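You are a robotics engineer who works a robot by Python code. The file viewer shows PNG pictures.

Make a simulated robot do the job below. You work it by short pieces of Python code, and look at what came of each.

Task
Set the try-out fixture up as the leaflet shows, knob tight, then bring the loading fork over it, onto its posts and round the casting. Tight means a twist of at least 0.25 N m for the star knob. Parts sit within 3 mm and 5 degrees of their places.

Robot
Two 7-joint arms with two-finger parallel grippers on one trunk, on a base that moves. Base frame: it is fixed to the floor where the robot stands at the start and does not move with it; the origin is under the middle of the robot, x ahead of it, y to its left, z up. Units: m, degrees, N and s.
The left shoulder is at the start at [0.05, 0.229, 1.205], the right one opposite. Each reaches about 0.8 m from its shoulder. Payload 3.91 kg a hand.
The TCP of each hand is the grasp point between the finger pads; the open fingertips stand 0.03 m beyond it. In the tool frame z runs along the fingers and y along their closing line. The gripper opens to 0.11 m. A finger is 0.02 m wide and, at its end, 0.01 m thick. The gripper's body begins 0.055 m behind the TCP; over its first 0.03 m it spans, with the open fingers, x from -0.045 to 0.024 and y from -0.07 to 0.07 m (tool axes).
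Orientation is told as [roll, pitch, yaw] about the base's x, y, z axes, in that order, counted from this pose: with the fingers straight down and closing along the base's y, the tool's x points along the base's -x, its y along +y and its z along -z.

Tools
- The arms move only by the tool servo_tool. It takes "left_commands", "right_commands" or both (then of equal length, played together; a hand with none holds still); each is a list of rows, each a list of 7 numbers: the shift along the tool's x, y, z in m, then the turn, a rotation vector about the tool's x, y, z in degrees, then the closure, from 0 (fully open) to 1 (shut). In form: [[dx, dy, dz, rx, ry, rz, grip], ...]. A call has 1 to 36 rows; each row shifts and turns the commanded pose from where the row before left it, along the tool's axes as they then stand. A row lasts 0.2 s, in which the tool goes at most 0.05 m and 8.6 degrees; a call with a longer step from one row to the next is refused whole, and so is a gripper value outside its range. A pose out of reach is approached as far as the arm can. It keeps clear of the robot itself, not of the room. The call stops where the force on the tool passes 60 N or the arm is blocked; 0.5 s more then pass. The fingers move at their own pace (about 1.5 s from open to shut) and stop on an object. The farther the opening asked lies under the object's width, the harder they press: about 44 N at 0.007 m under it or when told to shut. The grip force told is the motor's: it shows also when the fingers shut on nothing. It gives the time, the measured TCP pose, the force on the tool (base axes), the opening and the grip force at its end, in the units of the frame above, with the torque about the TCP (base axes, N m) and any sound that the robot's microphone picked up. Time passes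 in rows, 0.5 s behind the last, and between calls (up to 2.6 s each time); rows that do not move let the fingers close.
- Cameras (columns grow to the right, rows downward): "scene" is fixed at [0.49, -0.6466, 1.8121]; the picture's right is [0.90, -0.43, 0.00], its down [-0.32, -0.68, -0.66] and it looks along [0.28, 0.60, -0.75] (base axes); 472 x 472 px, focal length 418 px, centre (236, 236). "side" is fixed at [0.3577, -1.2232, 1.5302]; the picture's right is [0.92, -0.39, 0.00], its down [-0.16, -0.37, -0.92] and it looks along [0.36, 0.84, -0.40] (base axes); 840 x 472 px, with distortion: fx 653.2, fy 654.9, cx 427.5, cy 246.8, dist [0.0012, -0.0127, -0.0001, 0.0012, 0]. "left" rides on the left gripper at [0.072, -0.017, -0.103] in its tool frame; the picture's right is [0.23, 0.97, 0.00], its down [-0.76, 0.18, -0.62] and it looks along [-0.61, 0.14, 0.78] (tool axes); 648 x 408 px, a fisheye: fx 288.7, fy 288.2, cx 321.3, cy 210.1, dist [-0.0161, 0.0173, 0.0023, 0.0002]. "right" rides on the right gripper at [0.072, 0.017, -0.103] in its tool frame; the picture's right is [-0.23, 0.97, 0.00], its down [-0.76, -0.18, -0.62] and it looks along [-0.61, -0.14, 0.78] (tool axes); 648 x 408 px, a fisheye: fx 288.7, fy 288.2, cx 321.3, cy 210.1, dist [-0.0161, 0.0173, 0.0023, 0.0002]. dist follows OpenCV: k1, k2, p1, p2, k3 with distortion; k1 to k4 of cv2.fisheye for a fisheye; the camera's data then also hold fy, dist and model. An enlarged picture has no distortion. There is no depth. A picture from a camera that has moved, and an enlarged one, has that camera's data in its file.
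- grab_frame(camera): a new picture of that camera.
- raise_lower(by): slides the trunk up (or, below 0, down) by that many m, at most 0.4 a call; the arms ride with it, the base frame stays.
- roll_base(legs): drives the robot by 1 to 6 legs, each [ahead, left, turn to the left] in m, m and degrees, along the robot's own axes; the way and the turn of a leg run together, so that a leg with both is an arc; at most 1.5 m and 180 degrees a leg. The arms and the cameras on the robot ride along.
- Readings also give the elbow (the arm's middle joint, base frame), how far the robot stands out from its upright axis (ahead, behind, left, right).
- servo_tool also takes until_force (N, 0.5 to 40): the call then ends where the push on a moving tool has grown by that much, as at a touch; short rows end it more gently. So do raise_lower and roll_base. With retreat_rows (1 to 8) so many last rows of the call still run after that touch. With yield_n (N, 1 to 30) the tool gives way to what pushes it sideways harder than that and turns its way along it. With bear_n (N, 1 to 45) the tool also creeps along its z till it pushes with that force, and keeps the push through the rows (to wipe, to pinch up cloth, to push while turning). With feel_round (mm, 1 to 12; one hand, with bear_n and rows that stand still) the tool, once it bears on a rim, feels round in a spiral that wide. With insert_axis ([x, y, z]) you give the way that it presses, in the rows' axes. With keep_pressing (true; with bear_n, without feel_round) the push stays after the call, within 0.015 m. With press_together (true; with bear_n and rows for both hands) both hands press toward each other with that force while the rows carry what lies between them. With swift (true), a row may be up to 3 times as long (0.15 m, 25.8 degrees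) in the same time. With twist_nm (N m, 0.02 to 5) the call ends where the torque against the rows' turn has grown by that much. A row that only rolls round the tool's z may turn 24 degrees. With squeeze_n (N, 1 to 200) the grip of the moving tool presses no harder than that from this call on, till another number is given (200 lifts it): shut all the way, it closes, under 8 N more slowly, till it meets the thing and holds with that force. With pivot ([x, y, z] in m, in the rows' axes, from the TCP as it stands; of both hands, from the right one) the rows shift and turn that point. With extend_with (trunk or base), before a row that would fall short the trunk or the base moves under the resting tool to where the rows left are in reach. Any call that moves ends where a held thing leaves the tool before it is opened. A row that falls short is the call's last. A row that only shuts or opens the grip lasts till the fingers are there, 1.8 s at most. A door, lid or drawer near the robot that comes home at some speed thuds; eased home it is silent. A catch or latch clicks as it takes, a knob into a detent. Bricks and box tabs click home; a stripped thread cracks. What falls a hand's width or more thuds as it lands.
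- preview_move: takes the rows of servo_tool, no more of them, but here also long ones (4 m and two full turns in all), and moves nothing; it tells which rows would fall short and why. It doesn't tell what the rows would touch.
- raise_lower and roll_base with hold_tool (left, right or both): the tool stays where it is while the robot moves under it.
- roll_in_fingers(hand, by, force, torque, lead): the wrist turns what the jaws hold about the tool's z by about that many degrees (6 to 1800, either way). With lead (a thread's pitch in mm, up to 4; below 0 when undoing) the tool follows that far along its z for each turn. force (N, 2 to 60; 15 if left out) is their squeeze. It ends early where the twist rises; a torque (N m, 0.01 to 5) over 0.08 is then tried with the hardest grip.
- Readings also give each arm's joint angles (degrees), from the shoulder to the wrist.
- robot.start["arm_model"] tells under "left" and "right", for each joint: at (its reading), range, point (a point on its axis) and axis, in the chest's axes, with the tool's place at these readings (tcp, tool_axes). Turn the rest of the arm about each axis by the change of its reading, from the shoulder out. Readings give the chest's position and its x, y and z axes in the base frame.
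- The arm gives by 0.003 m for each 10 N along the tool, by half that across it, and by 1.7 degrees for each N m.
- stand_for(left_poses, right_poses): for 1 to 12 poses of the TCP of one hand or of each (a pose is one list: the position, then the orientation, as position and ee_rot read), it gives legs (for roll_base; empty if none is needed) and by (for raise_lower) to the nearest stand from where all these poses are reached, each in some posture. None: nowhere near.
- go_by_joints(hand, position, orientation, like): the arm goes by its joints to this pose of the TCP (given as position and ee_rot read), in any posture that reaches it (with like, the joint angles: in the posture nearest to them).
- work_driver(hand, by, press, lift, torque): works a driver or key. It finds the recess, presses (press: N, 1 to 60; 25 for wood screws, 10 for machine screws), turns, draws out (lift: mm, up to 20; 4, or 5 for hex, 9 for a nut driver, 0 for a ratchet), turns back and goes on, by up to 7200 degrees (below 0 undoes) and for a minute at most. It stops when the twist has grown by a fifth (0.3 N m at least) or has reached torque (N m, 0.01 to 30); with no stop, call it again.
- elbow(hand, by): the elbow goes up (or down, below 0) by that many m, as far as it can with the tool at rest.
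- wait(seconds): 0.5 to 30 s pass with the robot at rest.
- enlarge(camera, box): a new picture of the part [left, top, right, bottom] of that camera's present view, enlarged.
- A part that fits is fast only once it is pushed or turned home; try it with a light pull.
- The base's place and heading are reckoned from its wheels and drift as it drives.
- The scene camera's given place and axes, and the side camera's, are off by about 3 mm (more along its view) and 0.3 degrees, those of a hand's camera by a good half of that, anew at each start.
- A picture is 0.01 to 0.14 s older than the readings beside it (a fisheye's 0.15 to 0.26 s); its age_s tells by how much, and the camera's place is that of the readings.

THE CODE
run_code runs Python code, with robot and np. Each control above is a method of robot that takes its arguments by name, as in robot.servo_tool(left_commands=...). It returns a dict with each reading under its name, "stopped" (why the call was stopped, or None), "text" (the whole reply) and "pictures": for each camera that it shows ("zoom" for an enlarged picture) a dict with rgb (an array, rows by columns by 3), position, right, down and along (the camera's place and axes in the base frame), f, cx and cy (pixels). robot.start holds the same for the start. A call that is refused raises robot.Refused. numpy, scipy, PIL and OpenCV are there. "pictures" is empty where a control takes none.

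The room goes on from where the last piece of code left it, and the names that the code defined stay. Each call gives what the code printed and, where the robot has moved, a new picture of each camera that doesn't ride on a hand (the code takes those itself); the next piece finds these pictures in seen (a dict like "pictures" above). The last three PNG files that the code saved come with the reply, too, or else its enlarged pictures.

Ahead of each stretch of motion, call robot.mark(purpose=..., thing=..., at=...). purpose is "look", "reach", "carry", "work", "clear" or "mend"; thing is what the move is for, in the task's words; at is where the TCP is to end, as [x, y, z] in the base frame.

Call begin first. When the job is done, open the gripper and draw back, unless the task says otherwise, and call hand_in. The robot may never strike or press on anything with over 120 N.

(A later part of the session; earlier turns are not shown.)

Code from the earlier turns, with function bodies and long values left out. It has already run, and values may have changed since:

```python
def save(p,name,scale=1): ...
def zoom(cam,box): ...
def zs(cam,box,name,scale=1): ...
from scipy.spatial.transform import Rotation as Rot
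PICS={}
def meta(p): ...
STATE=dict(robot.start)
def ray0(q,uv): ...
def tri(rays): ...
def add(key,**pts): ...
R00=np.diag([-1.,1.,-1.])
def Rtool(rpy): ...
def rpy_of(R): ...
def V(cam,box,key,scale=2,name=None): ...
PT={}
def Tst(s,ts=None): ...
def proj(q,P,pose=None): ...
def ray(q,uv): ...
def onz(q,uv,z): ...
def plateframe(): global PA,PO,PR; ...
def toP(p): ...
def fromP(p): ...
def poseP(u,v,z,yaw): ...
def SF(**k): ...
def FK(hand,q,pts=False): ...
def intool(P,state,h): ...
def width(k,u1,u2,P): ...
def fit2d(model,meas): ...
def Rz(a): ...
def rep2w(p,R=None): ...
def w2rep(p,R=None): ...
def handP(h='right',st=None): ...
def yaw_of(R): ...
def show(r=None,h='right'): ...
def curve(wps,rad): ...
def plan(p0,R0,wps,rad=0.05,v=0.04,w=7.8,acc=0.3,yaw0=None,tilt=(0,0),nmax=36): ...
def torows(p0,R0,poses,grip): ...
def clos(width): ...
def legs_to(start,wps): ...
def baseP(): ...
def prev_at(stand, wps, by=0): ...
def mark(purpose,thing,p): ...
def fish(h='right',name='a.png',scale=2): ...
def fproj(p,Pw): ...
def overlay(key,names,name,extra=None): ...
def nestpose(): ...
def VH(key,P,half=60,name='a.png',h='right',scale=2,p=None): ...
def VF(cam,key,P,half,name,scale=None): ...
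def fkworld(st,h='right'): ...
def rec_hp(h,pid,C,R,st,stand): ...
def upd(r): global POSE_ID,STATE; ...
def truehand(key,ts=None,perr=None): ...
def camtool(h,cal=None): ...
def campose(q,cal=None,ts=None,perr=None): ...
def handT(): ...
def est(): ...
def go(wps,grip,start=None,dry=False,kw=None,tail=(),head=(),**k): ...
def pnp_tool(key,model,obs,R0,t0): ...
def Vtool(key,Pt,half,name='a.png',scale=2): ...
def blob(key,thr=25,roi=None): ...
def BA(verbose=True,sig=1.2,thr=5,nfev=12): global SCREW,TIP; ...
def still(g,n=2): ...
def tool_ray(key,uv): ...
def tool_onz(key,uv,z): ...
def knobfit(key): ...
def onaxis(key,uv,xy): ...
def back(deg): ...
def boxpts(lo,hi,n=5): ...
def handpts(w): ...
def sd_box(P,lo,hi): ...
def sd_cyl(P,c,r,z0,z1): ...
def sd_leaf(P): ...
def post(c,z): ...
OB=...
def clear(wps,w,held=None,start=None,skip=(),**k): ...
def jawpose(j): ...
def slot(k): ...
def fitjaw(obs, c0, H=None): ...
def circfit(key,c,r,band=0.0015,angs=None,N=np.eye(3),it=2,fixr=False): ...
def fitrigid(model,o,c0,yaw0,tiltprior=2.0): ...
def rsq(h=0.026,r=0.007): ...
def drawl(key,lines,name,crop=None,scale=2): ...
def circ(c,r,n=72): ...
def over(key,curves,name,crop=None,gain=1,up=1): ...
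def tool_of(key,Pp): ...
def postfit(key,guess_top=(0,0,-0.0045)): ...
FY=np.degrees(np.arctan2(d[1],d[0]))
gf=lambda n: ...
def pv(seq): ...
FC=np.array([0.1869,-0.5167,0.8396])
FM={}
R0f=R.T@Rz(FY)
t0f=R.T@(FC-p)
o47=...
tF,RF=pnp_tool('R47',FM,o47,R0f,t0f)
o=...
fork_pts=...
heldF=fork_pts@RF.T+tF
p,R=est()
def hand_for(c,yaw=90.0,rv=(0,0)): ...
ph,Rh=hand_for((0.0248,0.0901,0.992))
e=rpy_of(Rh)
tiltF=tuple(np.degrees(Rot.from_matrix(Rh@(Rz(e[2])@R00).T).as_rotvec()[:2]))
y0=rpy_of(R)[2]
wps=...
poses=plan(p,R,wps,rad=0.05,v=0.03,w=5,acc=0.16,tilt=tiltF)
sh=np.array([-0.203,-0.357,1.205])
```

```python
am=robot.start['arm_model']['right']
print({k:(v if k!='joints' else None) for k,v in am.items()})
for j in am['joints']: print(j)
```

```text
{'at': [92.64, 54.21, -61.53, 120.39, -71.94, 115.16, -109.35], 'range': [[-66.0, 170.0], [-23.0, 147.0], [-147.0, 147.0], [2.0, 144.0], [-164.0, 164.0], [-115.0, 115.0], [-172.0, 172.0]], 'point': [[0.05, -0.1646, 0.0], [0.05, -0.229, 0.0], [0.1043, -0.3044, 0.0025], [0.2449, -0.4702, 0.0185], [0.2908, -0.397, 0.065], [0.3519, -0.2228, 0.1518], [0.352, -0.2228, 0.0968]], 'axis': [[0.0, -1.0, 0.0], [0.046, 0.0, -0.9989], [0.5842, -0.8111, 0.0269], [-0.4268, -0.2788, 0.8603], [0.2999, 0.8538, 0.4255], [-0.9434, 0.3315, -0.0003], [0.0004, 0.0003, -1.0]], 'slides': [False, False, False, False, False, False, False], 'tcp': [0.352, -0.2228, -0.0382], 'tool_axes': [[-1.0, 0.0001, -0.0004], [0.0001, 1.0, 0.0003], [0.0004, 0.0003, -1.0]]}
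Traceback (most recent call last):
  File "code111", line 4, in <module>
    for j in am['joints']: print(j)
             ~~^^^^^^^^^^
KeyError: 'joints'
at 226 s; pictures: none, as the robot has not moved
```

```python
pt=np.array(am['point']); ax=np.array(am['axis'])
Sx=pt[1]; E=pt[3]; Wr=pt[5]
L1=np.linalg.norm(E-Sx); L2=np.linalg.norm(Wr-E); print(L1,L2,Wr-np.array(am['tcp']))
cp=np.array(STATE['chest position']); ca=np.array(STATE['chest axes'])
Sw=toP(rep2w(cp+ca.T@Sx)); print(Sw)
def segd(P,a,b):
    t=np.clip((P-a)@(b-a)/((b-a)@(b-a)),0,1); return np.linalg.norm(P-a-np.outer(t,b-a),axis=1).min()
for q,Rq in poses[4::2]:
    W=heldF@Rq.T+q; w=q+[0,0,0.19]; d=np.linalg.norm(w-Sw); n=(w-Sw)/d; a=(L1**2-L2**2+d*d)/(2*d); h=np.sqrt(L1**2-a*a)
    e1=np.cross(n,[0,0,1]); e1/=np.linalg.norm(e1); e2=np.cross(e1,n); out=[]
    for ze in (1.08,1.11,1.14,1.18):
        s=np.clip((ze-(Sw+a*n)[2])/(h*e2[2]),-1,1); El=Sw+a*n+h*(np.sqrt(1-s*s)*e1+s*e2)
        out.append(round(1000*min(segd(W,Sw,El)-0.06,np.linalg.norm(W-El,axis=1).min()-0.08,segd(W,El,w)-0.05)))
    print(np.round(q,3),np.round(El,3),out)
```

```text
0.31065366567932207 0.3007069171136574 [-0.0001  0.      0.19  ]
[-0.2028 -0.3574  1.2072]
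[ 0.183 -0.512  0.97 ] [-0.086 -0.644  1.18 ] [82, 114, 144, 176]
[ 0.165 -0.486  1.015] [-0.089 -0.645  1.18 ] [37, 71, 103, 142]
[ 0.139 -0.449  1.052] [-0.082 -0.642  1.18 ] [9, 43, 74, 113]
[ 0.119 -0.399  1.073] [-0.055 -0.629  1.18 ] [6, 35, 64, 95]
[ 0.108 -0.342  1.077] [-0.014 -0.603  1.18 ] [10, 36, 61, 90]
[ 0.097 -0.285  1.08 ] [ 0.028 -0.563  1.18 ] [10, 35, 59, 87]
[ 0.087 -0.227  1.082] [ 0.065 -0.513  1.18 ] [9, 34, 58, 87]
[ 0.078 -0.169  1.081] [ 0.091 -0.456  1.18 ] [5, 33, 58, 88]
[ 0.069 -0.112  1.081] [ 0.104 -0.396  1.18 ] [-8, 23, 53, 91]
[ 0.06  -0.054  1.08 ] [ 0.106 -0.338  1.18 ] [-33, 5, 39, 81]
[0.047 0.002 1.077] [ 0.097 -0.281  1.18 ] [-41, -5, 31, 75]
[0.035 0.05  1.072] [ 0.082 -0.235  1.18 ] [-35, 1, 33, 76]
[0.027 0.079 1.064] [ 0.069 -0.209  1.18 ] [-25, 11, 43, 84]
[0.025 0.09  1.058] [ 0.064 -0.2    1.18 ] [-18, 17, 49, 90]
at 226 s; pictures: none, as the robot has not moved
```

```python
mark('carry','loading fork',(ph[0],ph[1],1.0208))
r=upd(robot.raise_lower(by=0.065)); show(r)
_=VH('R48',fromP(np.array([0.215,-0.515,0.935])),150,'a.png')
_=VF('side','D48',fromP(np.array([0.187,-0.5175,0.93])),95,'b.png')
p,R=est(); print(p,rpy_of(R))
def fpro(key,names,p=None,R=None):
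    if p is None: p,R=est()
    return {n:tuple(np.round(proj(key,fromP(p+R@(tF+RF@FM[n]))))) for n in names}
def fover(key,name,p=None,R=None,**k):
    if p is None: p,R=est()
    over(key,[([p+R@(tF+RF@FM[n]) for n in FM],'lime')],name,**k)
fover('R48','a.png'); fover('D48','b.png')
```

```text
t 227.3 stop None | P [ 0.1882 -0.5153  0.9678] rpy [   0.1    -0.2  -177.01] F [  0.9  -0.  -18.6] T [-0.   -0.01  0.  ] w 0.0543 gf 43.6
   q [76.8, 132.7, -109.5, 97.1, -83.8, 60.1, 26.2] elbow [-0.0499 -0.6256  1.3089] chest z 1.2698
[ 0.1879 -0.5154  0.9686] [  -0.0479   -0.1752 -176.9786]
at 227 s; pictures: scene, side, a.png, b.png
```

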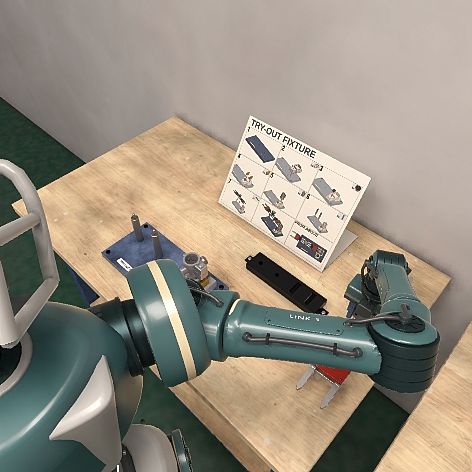

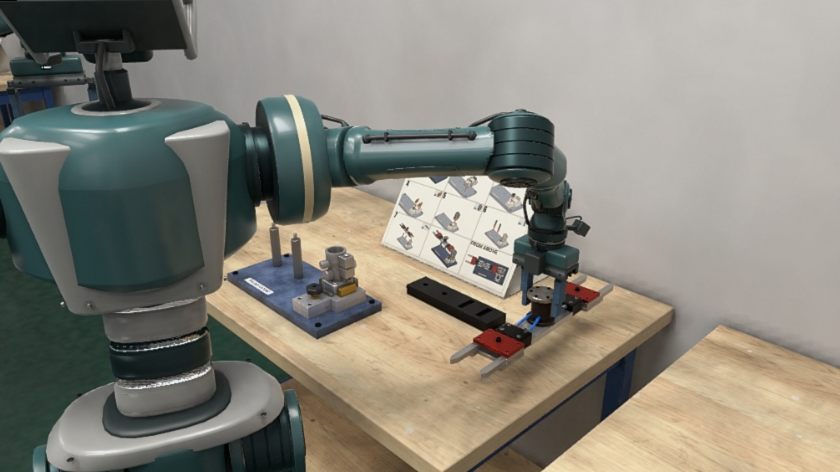

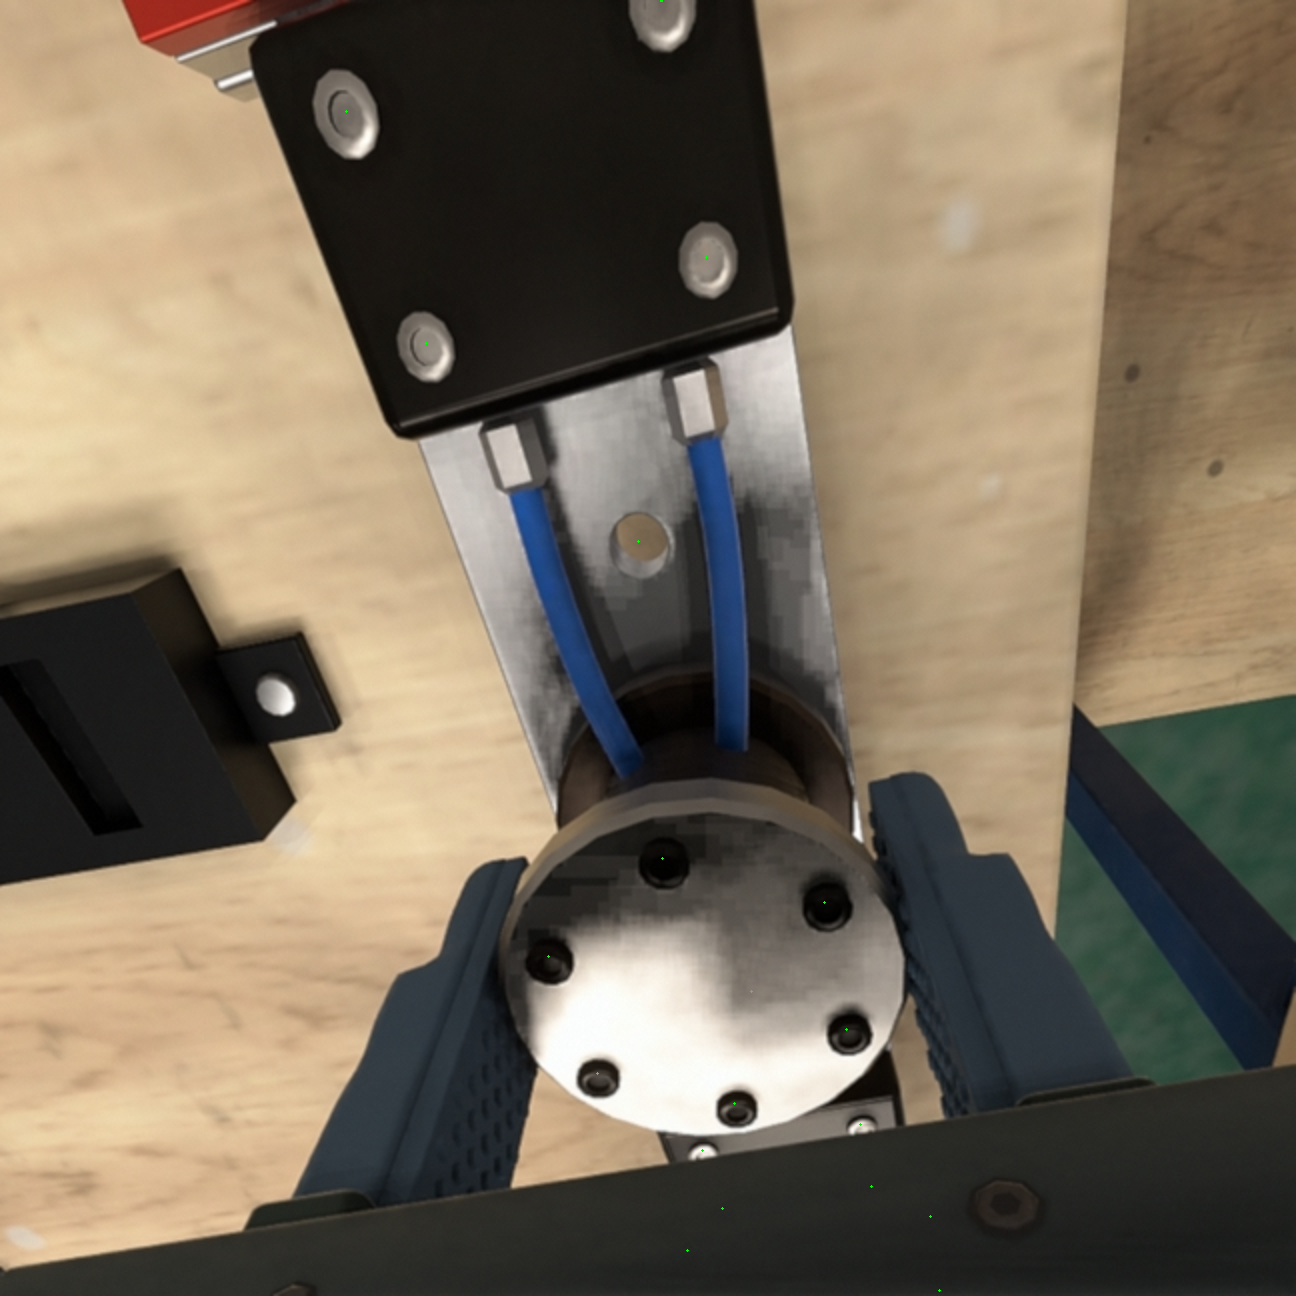

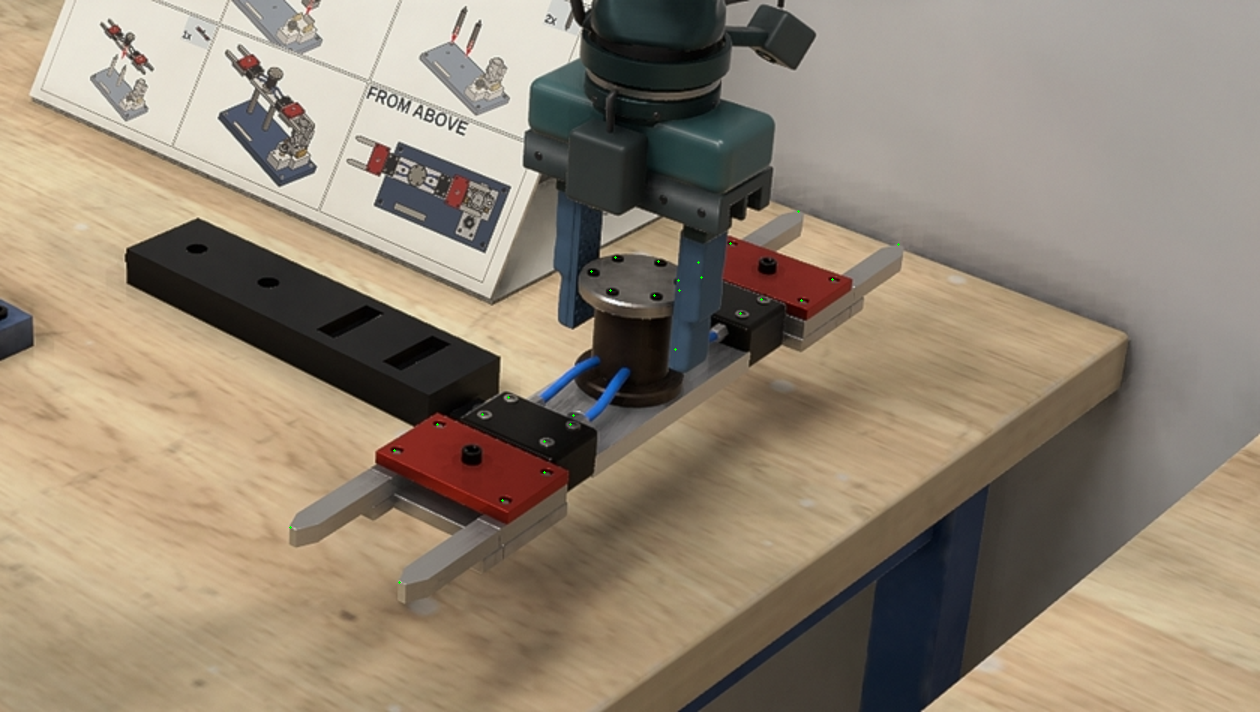

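```python
p,R=est(); y0=rpy_of(R)[2]
wps=[(0.125,-0.445,1.072,-165),(0.09,-0.25,1.082,-134),(0.06,-0.05,1.08,-104),(ph[0]+0.006,ph[1]-0.025,1.073,e[2]),(*ph,e[2])]
clear(wps,0.055,held=heldF,skip=('fork',),rad=0.06,tilt=tiltF)
poses=plan(p,R,wps,rad=0.06,v=0.028,w=5,acc=0.15,tilt=tiltF)
print(len(poses),[round(OB['leaf'](heldF@Rq.T+q).min(),3) for q,Rq in poses[:14]])
assert min(OB['leaf'](heldF@Rq.T+q).min() for q,Rq in poses)>0.045
assert 'every row is in reach' in robot.preview_move(right_commands=torows(p,R,poses,1))['text']
mark('carry','loading fork',(ph[0],ph[1],1.0208))
r=go(wps,1,rad=0.06,v=0.028,w=5,acc=0.15,tilt=tiltF,tail=still(1))
_=VH('R49',fromP(np.array([0.025,0.125,1.0])),150,'a.png')
_=VF('side','D49',fromP(np.array([0.025,0.0,0.96])),70,'b.png')
_=VF('scene','S49',fromP(np.array([0.025,0.06,0.98])),90,'c.png')
```

```text
{'held:post1': (21.7, 0.99), 'held:post2': (21.7, 0.99), 'held:cast': (15.5, 0.99)}
31 [np.float64(0.133), np.float64(0.127), np.float64(0.117), np.float64(0.103), np.float64(0.086), np.float64(0.07), np.float64(0.058), np.float64(0.063), np.float64(0.068), np.float64(0.067), np.float64(0.076), np.float64(0.086), np.float64(0.097), np.float64(0.109)]
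t 234.9 stop None | P [0.023  0.0884 1.0606] rpy [  0.     0.   -90.31] F [ -0.3  -0.1 -17.7] T [-0.02  0.02  0.02] w 0.0543 gf 43.5
   q [74.1, 41.4, -68.6, 78.1, -104.1, 97.6, 11.9] elbow [ 0.0647 -0.2056  1.214 ] chest z 1.2753
    ["right joints allow a turn about the tool's z of: [160.0, -180.0]"]
   est [0.0236 0.0884 1.0604] [ -0.01   0.04 -90.24] aim [  0.0249   0.0898   1.0584 -90.132 ]
at 235 s; pictures: scene, side, a.png, b.png, c.png
```

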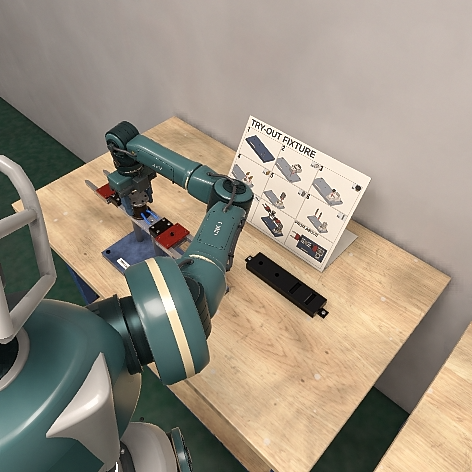

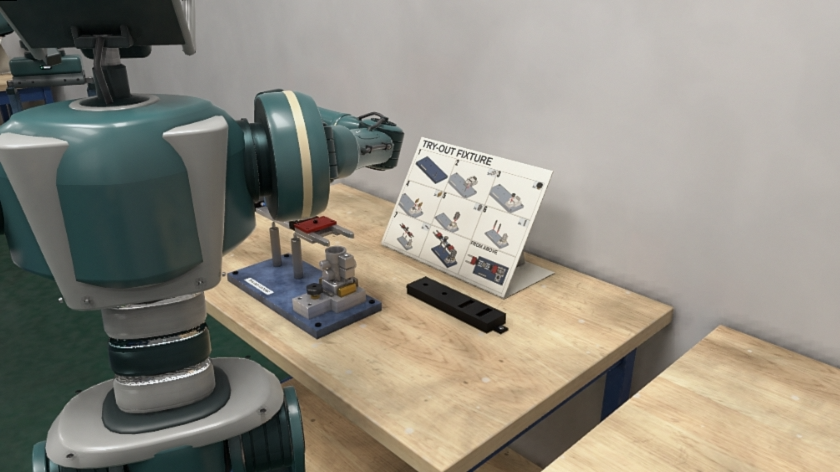

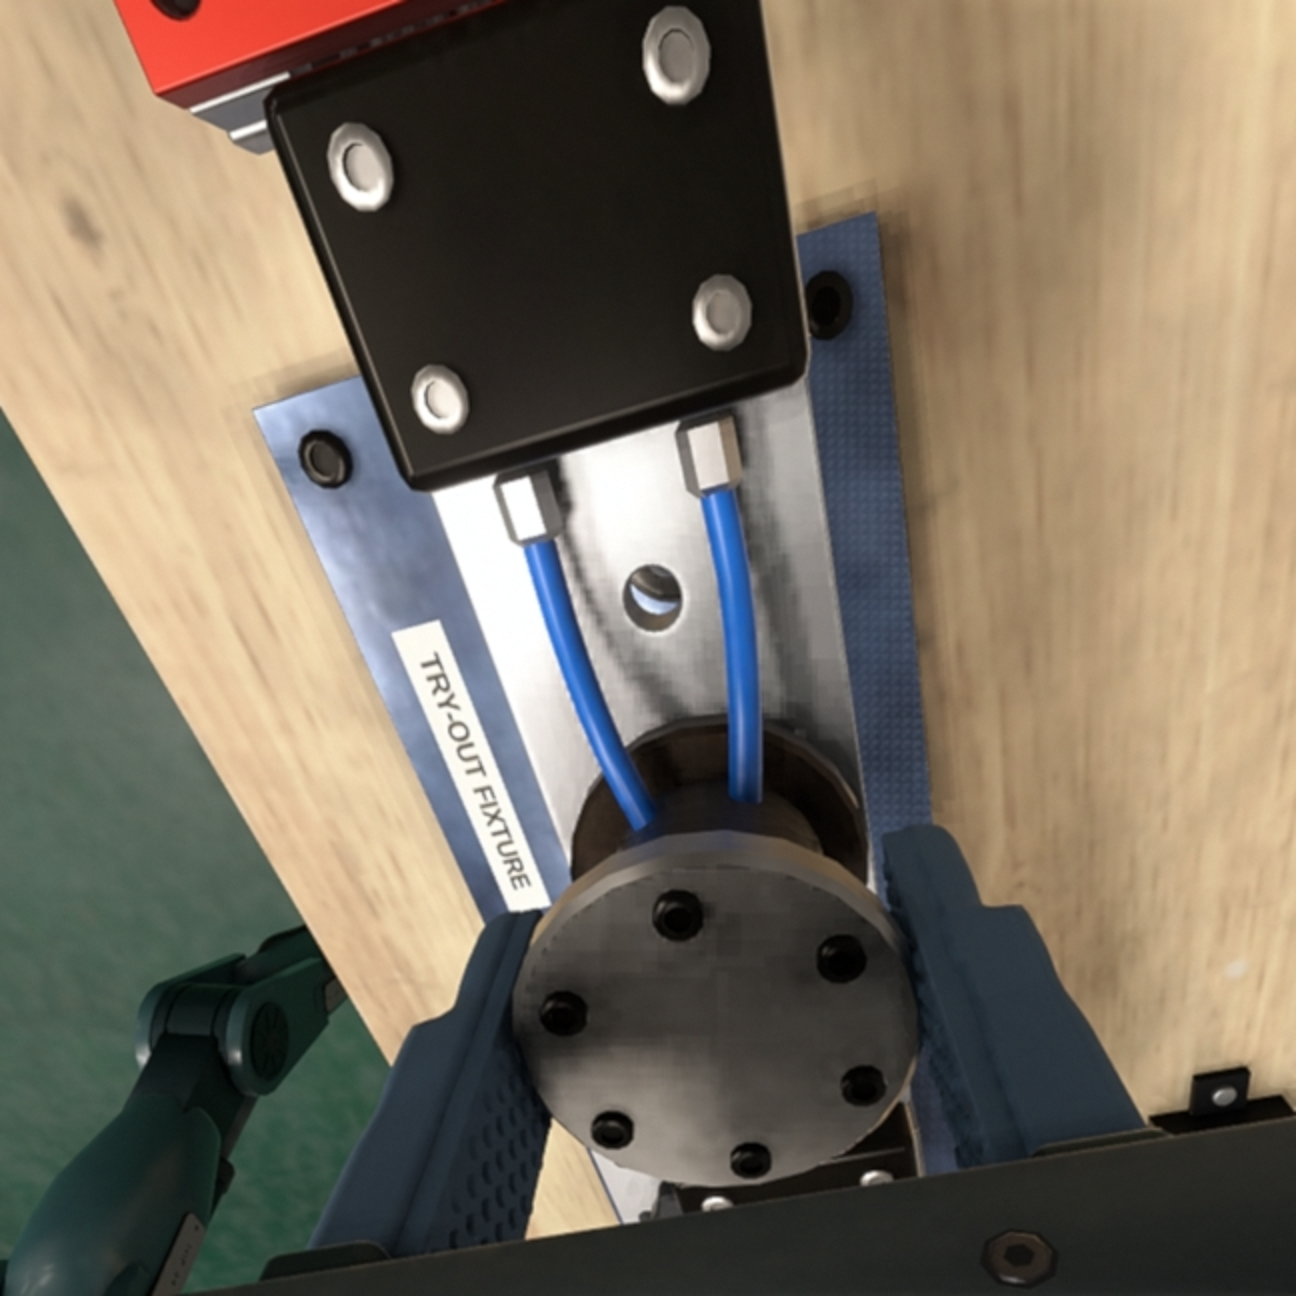

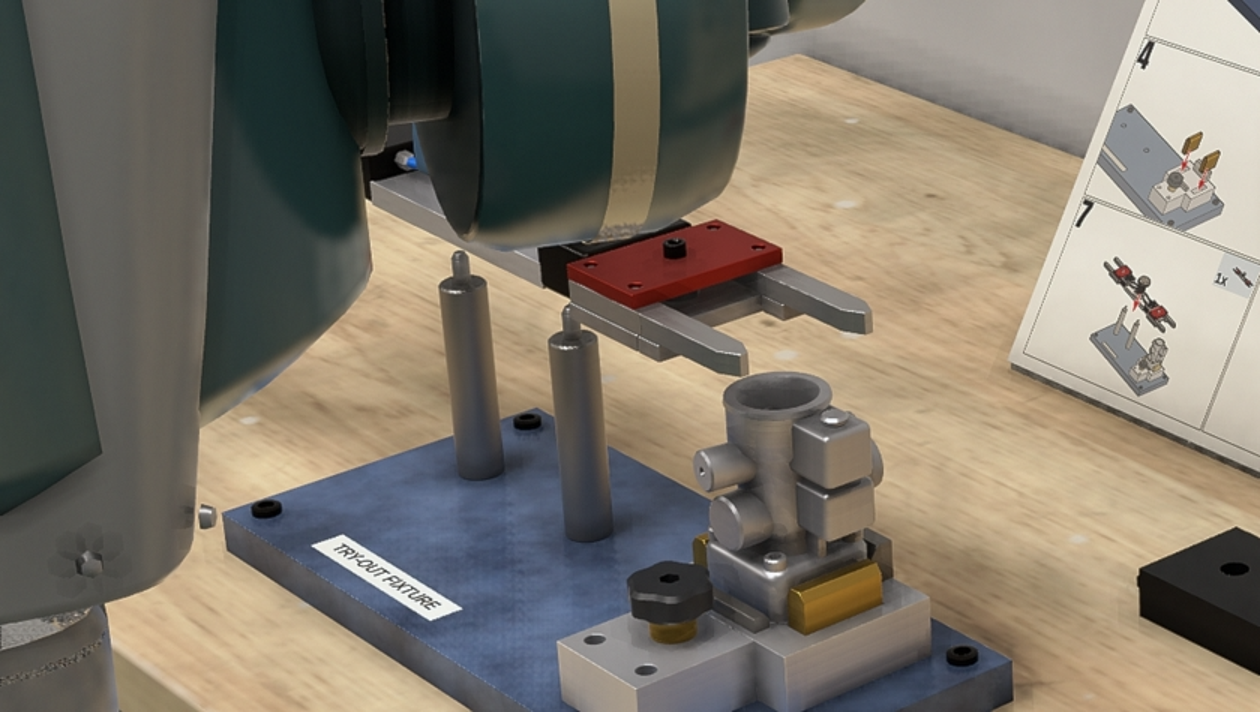

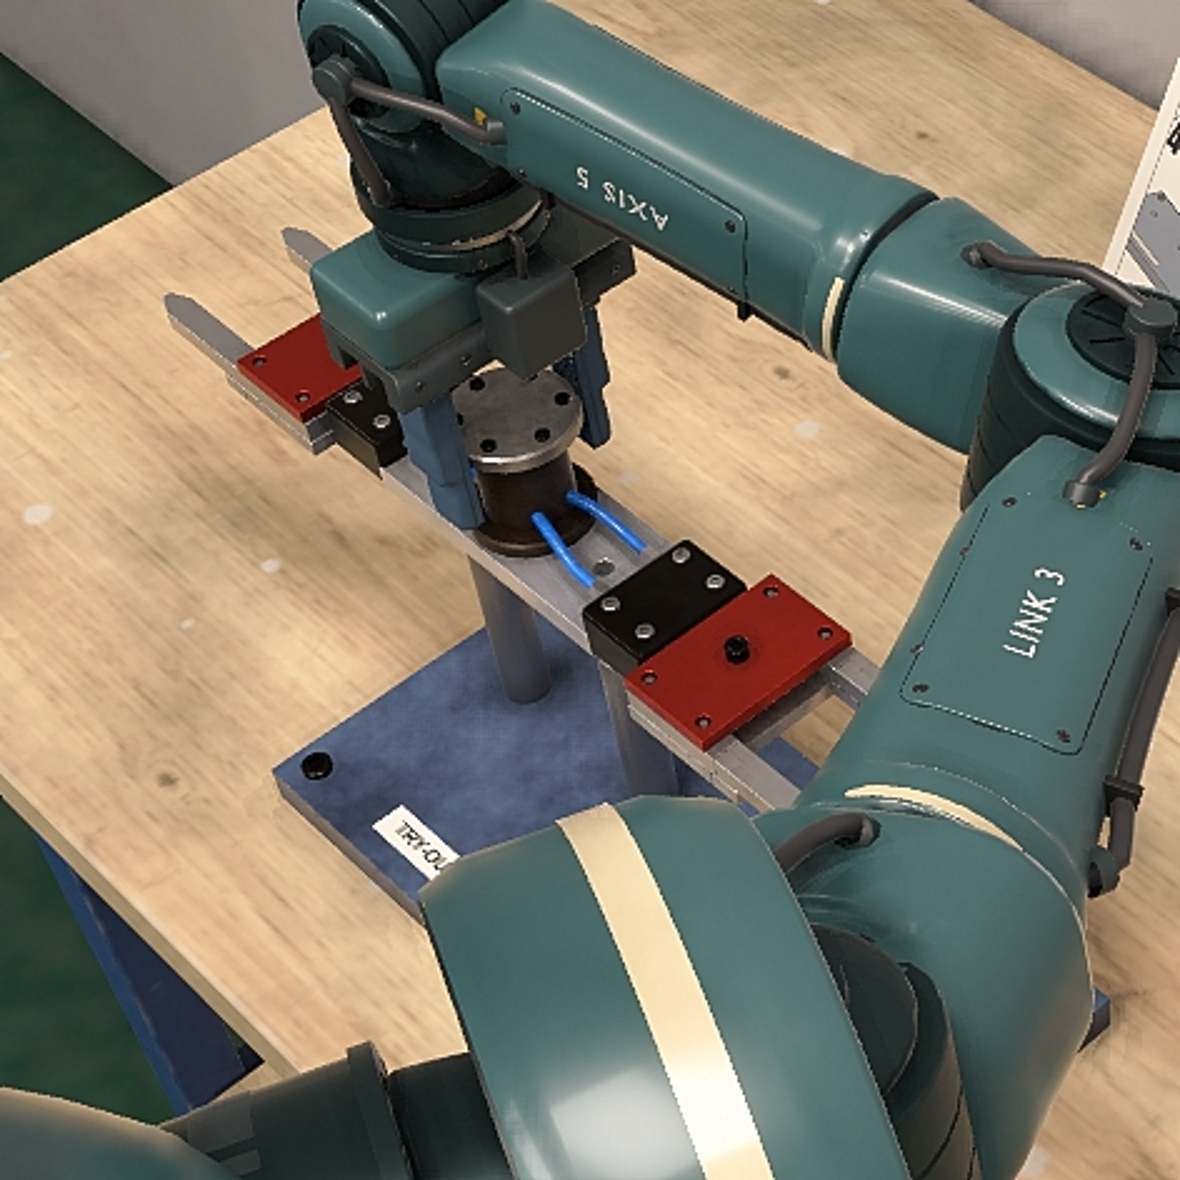

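```python
add('R49',pFL=(252,409),pBL=(876,211),lab1=(391,633),lab2=(438,620),rsL=(1224,1096)); PICS['R49']['sig']=1.3
add('D49',Q1=(460,252),Q2=(569,307),pFL=(222,513),lab1=(310,545),lab2=(341,534),lab3=(463,609),lab4=(430,621))
print({n:np.round(proj('D49',PT[n])) for n in ('Q1','pFL','lab1','lab2','lab3','lab4')})
_=VF('scene','S49a',fromP(np.array([0.025,0.01,1.015])),42,'a.png')
_=VF('side','D49a',fromP(np.array([0.025,-0.05,0.985])),40,'b.png')
_=VH('R49h',fromP(np.array([0.025,0.135,1.0])),25,'c.png')
BA()
p,R=est(); print(p,rpy_of(R),toP(PT['Q1']),toP(PT['Q2']))
o49=dict(fd1=(360,166),fd2=(440,399),fd3=(722,312),fd4=(677,54),g1=(563,1013),g2=(678,915),g3=(842,959),g4=(862,1085),g5=(750,1160),g6=(612,1130),fh2=(653,598))
tF2,RF2=pnp_tool('R49',FM,o49,R0f,t0f)
print('fork in plate frame',p+R@tF2, np.degrees(Rot.from_matrix(R@RF2@Rz(-90)).as_rotvec()))
print(fpro('S49a',['fb1','fb2','fb3','fb4','fa1','fa2','fa3','fa4','fh1','g4','g5','g6']))
print(fpro('D49a',['fa1','fa2','fa3','fa4','ft1','ft2']))
print(fpro('S49',['fc1','fc2','fd1','fd2','ft3','ft4']))
```

```text
{'Q1': array([459., 252.]), 'pFL': array([222., 513.]), 'lab1': array([311., 545.]), 'lab2': array([343., 535.]), 'lab3': array([463., 609.]), 'lab4': array([430., 621.])}
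cost 204.1 rms 0.89 tip [0.0095 0.0008 0.0306] TS [ 0.0024 -0.0168 -0.0004] right [ 0.1 -0.8  2.9] [-0.02 -0.07  0.16]
('right', 43) true-cam [ 0.85  0.83 -0.45] [ 0.049 -0.003 -0.034] true-tcp [-0.85  0.32 -0.22]
('right', 46) true-cam [0.33 0.7  0.5 ] [-0.02   0.067 -0.015] true-tcp [-0.35 -0.09 -0.52]
('right', 49) true-cam [ 0.01  0.42 -0.59] [ 0.01  -0.039 -0.071] true-tcp [ 1.02  0.92 -0.95]
[(('j2b', 'S_jaw'), array([-4.9, -2. ]))]
[0.0244 0.0889 1.0597] [  0.0227   0.0492 -90.2916] [0.0248 0.135  0.9699] [0.0249 0.0452 0.9695]
pnp rms 0.58 t [ 0.53 -0.12 66.24] rot [0.11 0.11 0.04]
fork in plate frame [0.0243 0.0895 0.9934] [ 0.0764  0.0105 -0.1536]
{'fb1': (np.float64(490.0), np.float64(613.0)), 'fb2': (np.float64(563.0), np.float64(672.0)), 'fb3': (np.float64(715.0), np.float64(567.0)), 'fb4': (np.float64(642.0), np.float64(510.0)), 'fa1': (np.float64(574.0), np.float64(774.0)), 'fa2': (np.float64(690.0), np.float64(868.0)), 'fa3': (np.float64(951.0), np.float64(679.0)), 'fa4': (np.float64(835.0), np.float64(589.0)), 'fh1': (np.float64(476.0), np.float64(537.0)), 'g4': (np.float64(387.0), np.float64(174.0)), 'g5': (np.float64(344.0), np.float64(251.0)), 'g6': (np.float64(229.0), np.float64(273.0))}
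{'fa1': (np.float64(448.0), np.float64(236.0)), 'fa2': (np.float64(525.0), np.float64(273.0)), 'fa3': (np.float64(741.0), np.float64(206.0)), 'fa4': (np.float64(663.0), np.float64(171.0)), 'ft1': (np.float64(715.0), np.float64(391.0)), 'ft2': (np.float64(932.0), np.float64(318.0))}
{'fc1': (np.float64(259.0), np.float64(362.0)), 'fc2': (np.float64(303.0), np.float64(398.0)), 'fd1': (np.float64(352.0), np.float64(397.0)), 'fd2': (np.float64(382.0), np.float64(421.0)), 'ft3': (np.float64(167.0), np.float64(295.0)), 'ft4': (np.float64(285.0), np.float64(229.0))}
at 235 s; pictures: a.png, b.png, c.png
```

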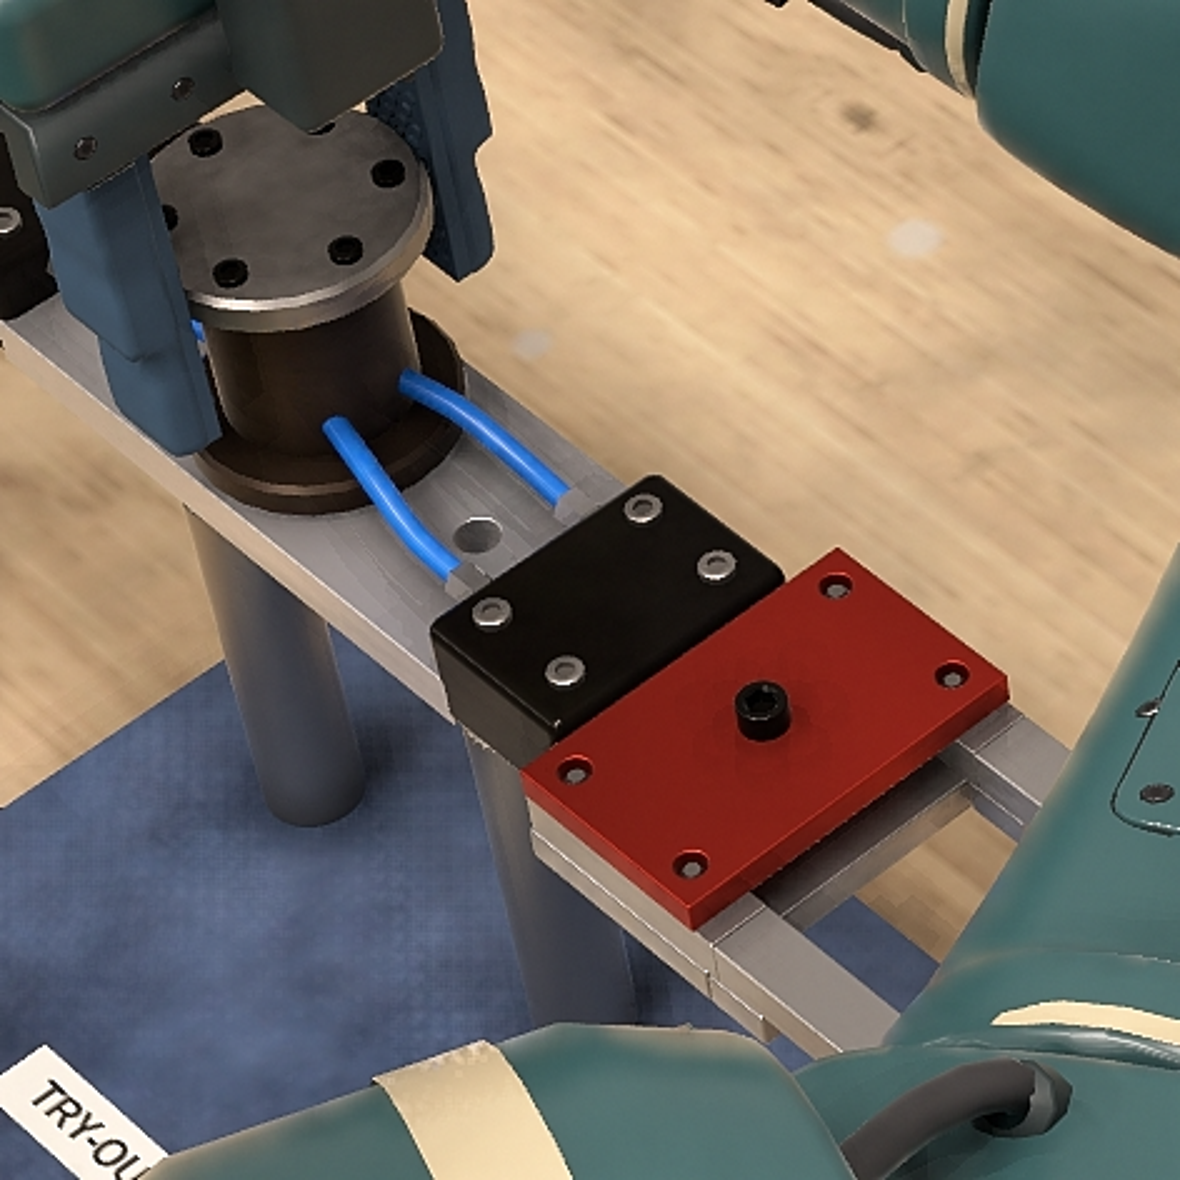

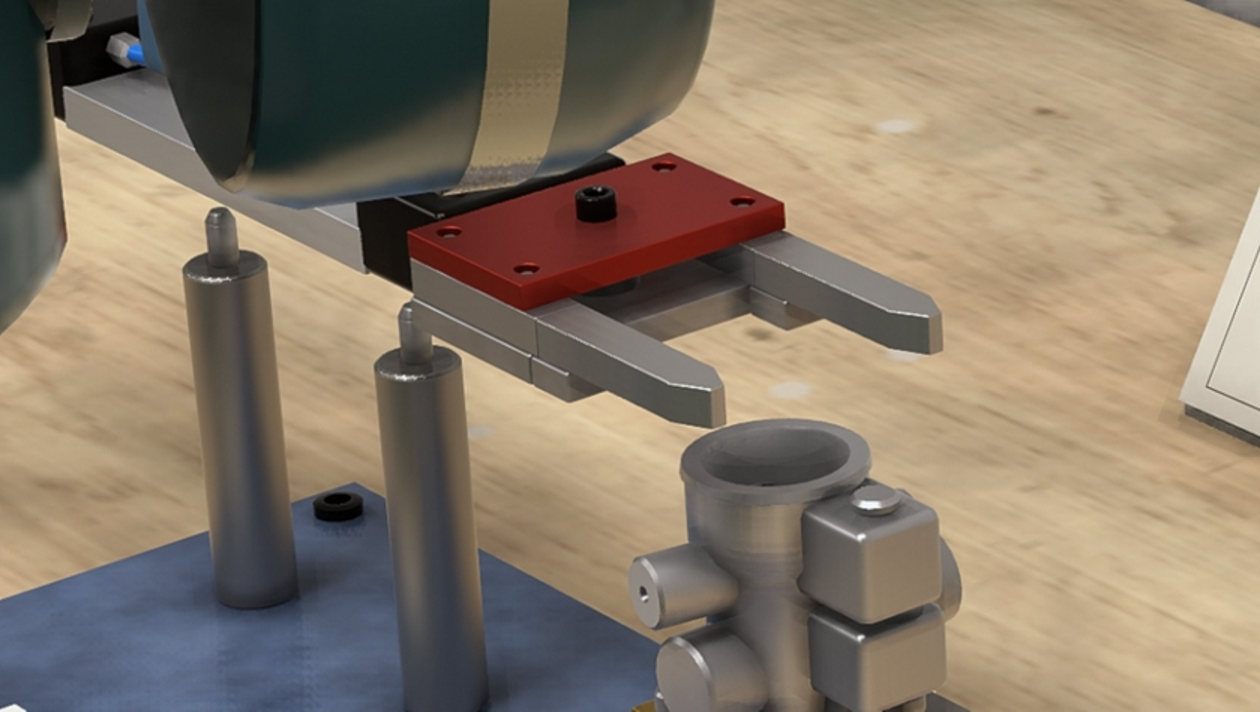

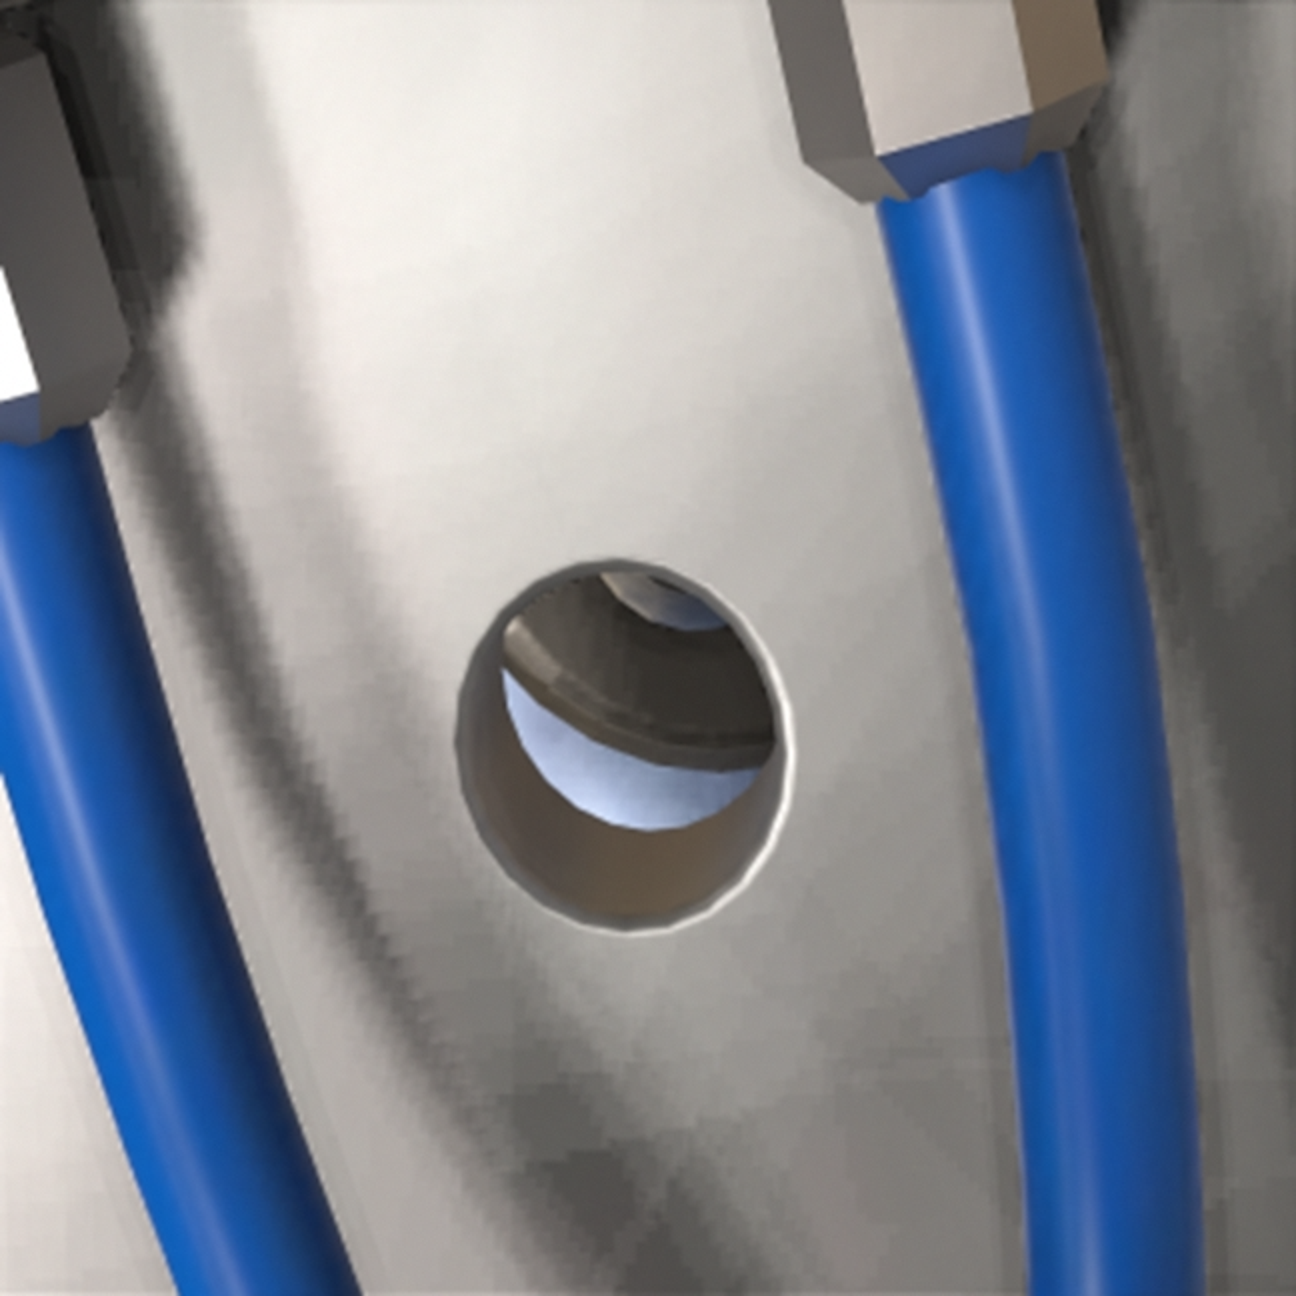

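```python
o=[('S49a',n,uv) for n,uv in dict(fb1=(491,611),fb2=(564,670),fb3=(716,565),fb4=(643,508),fa1=(575,772),fa2=(691,866),fa3=(953,677),fa4=(836,587),fh1=(478,535),g4=(388,172),g5=(345,249),g6=(230,271)).items()]
o+=[('D49a',n,uv) for n,uv in dict(fa1=(449,233),fa2=(526,270),fa3=(742,203),fa4=(664,168),ft1=(717,389),ft2=(935,316)).items()]
o+=[('S49',n,uv) for n,uv in dict(fc1=(259,361),fc2=(303,398),fd1=(352,397),fd2=(382,421)).items()]
cF,RwF=fitrigid(FM,o,(0.0243,0.0895,0.9934),90)
o2=o+[('R49',n,uv) for n,uv in o49.items()]
cF,RwF=fitrigid(FM,o2,(0.0243,0.0895,0.9934),90)
# casting rim
for k in ('S46','S43'):
    print(k,circfit(k,(0.025,-0.106,0.976),0.022,band=0.002,angs=np.arange(0,200,4)),circfit(k,(0.025,-0.106,0.976),0.017,band=0.002))
print(circfit('D49a',(0.025,-0.106,0.976),0.022,band=0.002,angs=np.arange(-20,200,4)))
over('D49a',[(circ((0.025,-0.106,0.976),0.022,36),'lime'),([cF+RwF@np.array([x,y,z]) for x in np.linspace(-.208,-.155,8) for y in (-.038,-.024,.024,.038) for z in (.0177,)],'yellow'),(circ((0.0249,0.0452,0.9544),0.011,24),'lime'),(circ((0.0249,0.1351,0.9544),0.011,24),'lime')],'a.png')
h=cF+RwF@FM['fh2']
over('R49h',[(circ(h,0.0048),'lime'),(circ(h-[0,0,0.0118],0.0047),'yellow'),(circ((0.0249,0.1351,0.9534),0.011),'red'),(circ((0.0249,0.1351,0.9544),0.004),'red')],'b.png',crop=(400,480,880,960),up=2)
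```

```text
origin [0.0243 0.089  0.9941] rot [ 0.14  0.01 -0.11] res [ 0.3  0.5  0.8  0.3  0.4 -0.3 -0.2 -0.3  0.2  0.1  0.2  0.3 -0.7 -0.4 -0.   0.5 -0.6  0.3 -0.2 -0.3  0.2 -0.4  0.2  0.4  0.   0.6  0.7  0.7  0.7  0.5  0.
  0.4 -0.8 -1.3 -1.  -1.2 -0.1  0.4 -0.4 -1.1 -0.2 -0.5 -0.3 -0.6  0.1  0. ]
origin [0.0245 0.0895 0.9934] rot [ 0.09 -0.05 -0.06] res [ 0.   0.4  0.5 -0.  -0.1 -0.8 -0.8 -0.6  0.  -0.3  0.1 -0.5 -1.2 -1.4 -0.6 -0.2 -0.9  0.3 -1.1  0.  -0.5 -0.1 -0.5  1.   0.   1.9  0.8  1.8  0.5  1.3 -0.2
  1.4 -0.6 -0.5 -1.1 -0.7 -0.3  1.1 -0.5 -0.5 -0.4  0.1 -0.5 -0.1  0.6  0.3  0.5 -0.3  0.  -0.1 -0.6  0.6  1.1  0.7  0.4  0.4 -0.3  0.   1.4  0.7  1.   0.3
  0.8  0.1  0.3 -0.7  0.  -0. ]
S46 (array([ 0.0251, -0.1062,  0.976 ]), np.float64(0.02190827785969326), 9.458099844614903e-05) (array([ 0.0252, -0.1063,  0.976 ]), np.float64(0.017380491672230318), 5.677122492185084e-05)
S43 (array([ 0.0251, -0.1062,  0.976 ]), np.float64(0.021911278746289228), 7.495267173265527e-05) (array([ 0.0252, -0.1063,  0.976 ]), np.float64(0.017423289459362147), 4.004077230026701e-05)
(array([ 0.0261, -0.1051,  0.976 ]), np.float64(0.02200582923609748), 9.411567488503553e-05)
at 235 s; pictures: a.png, b.png
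```

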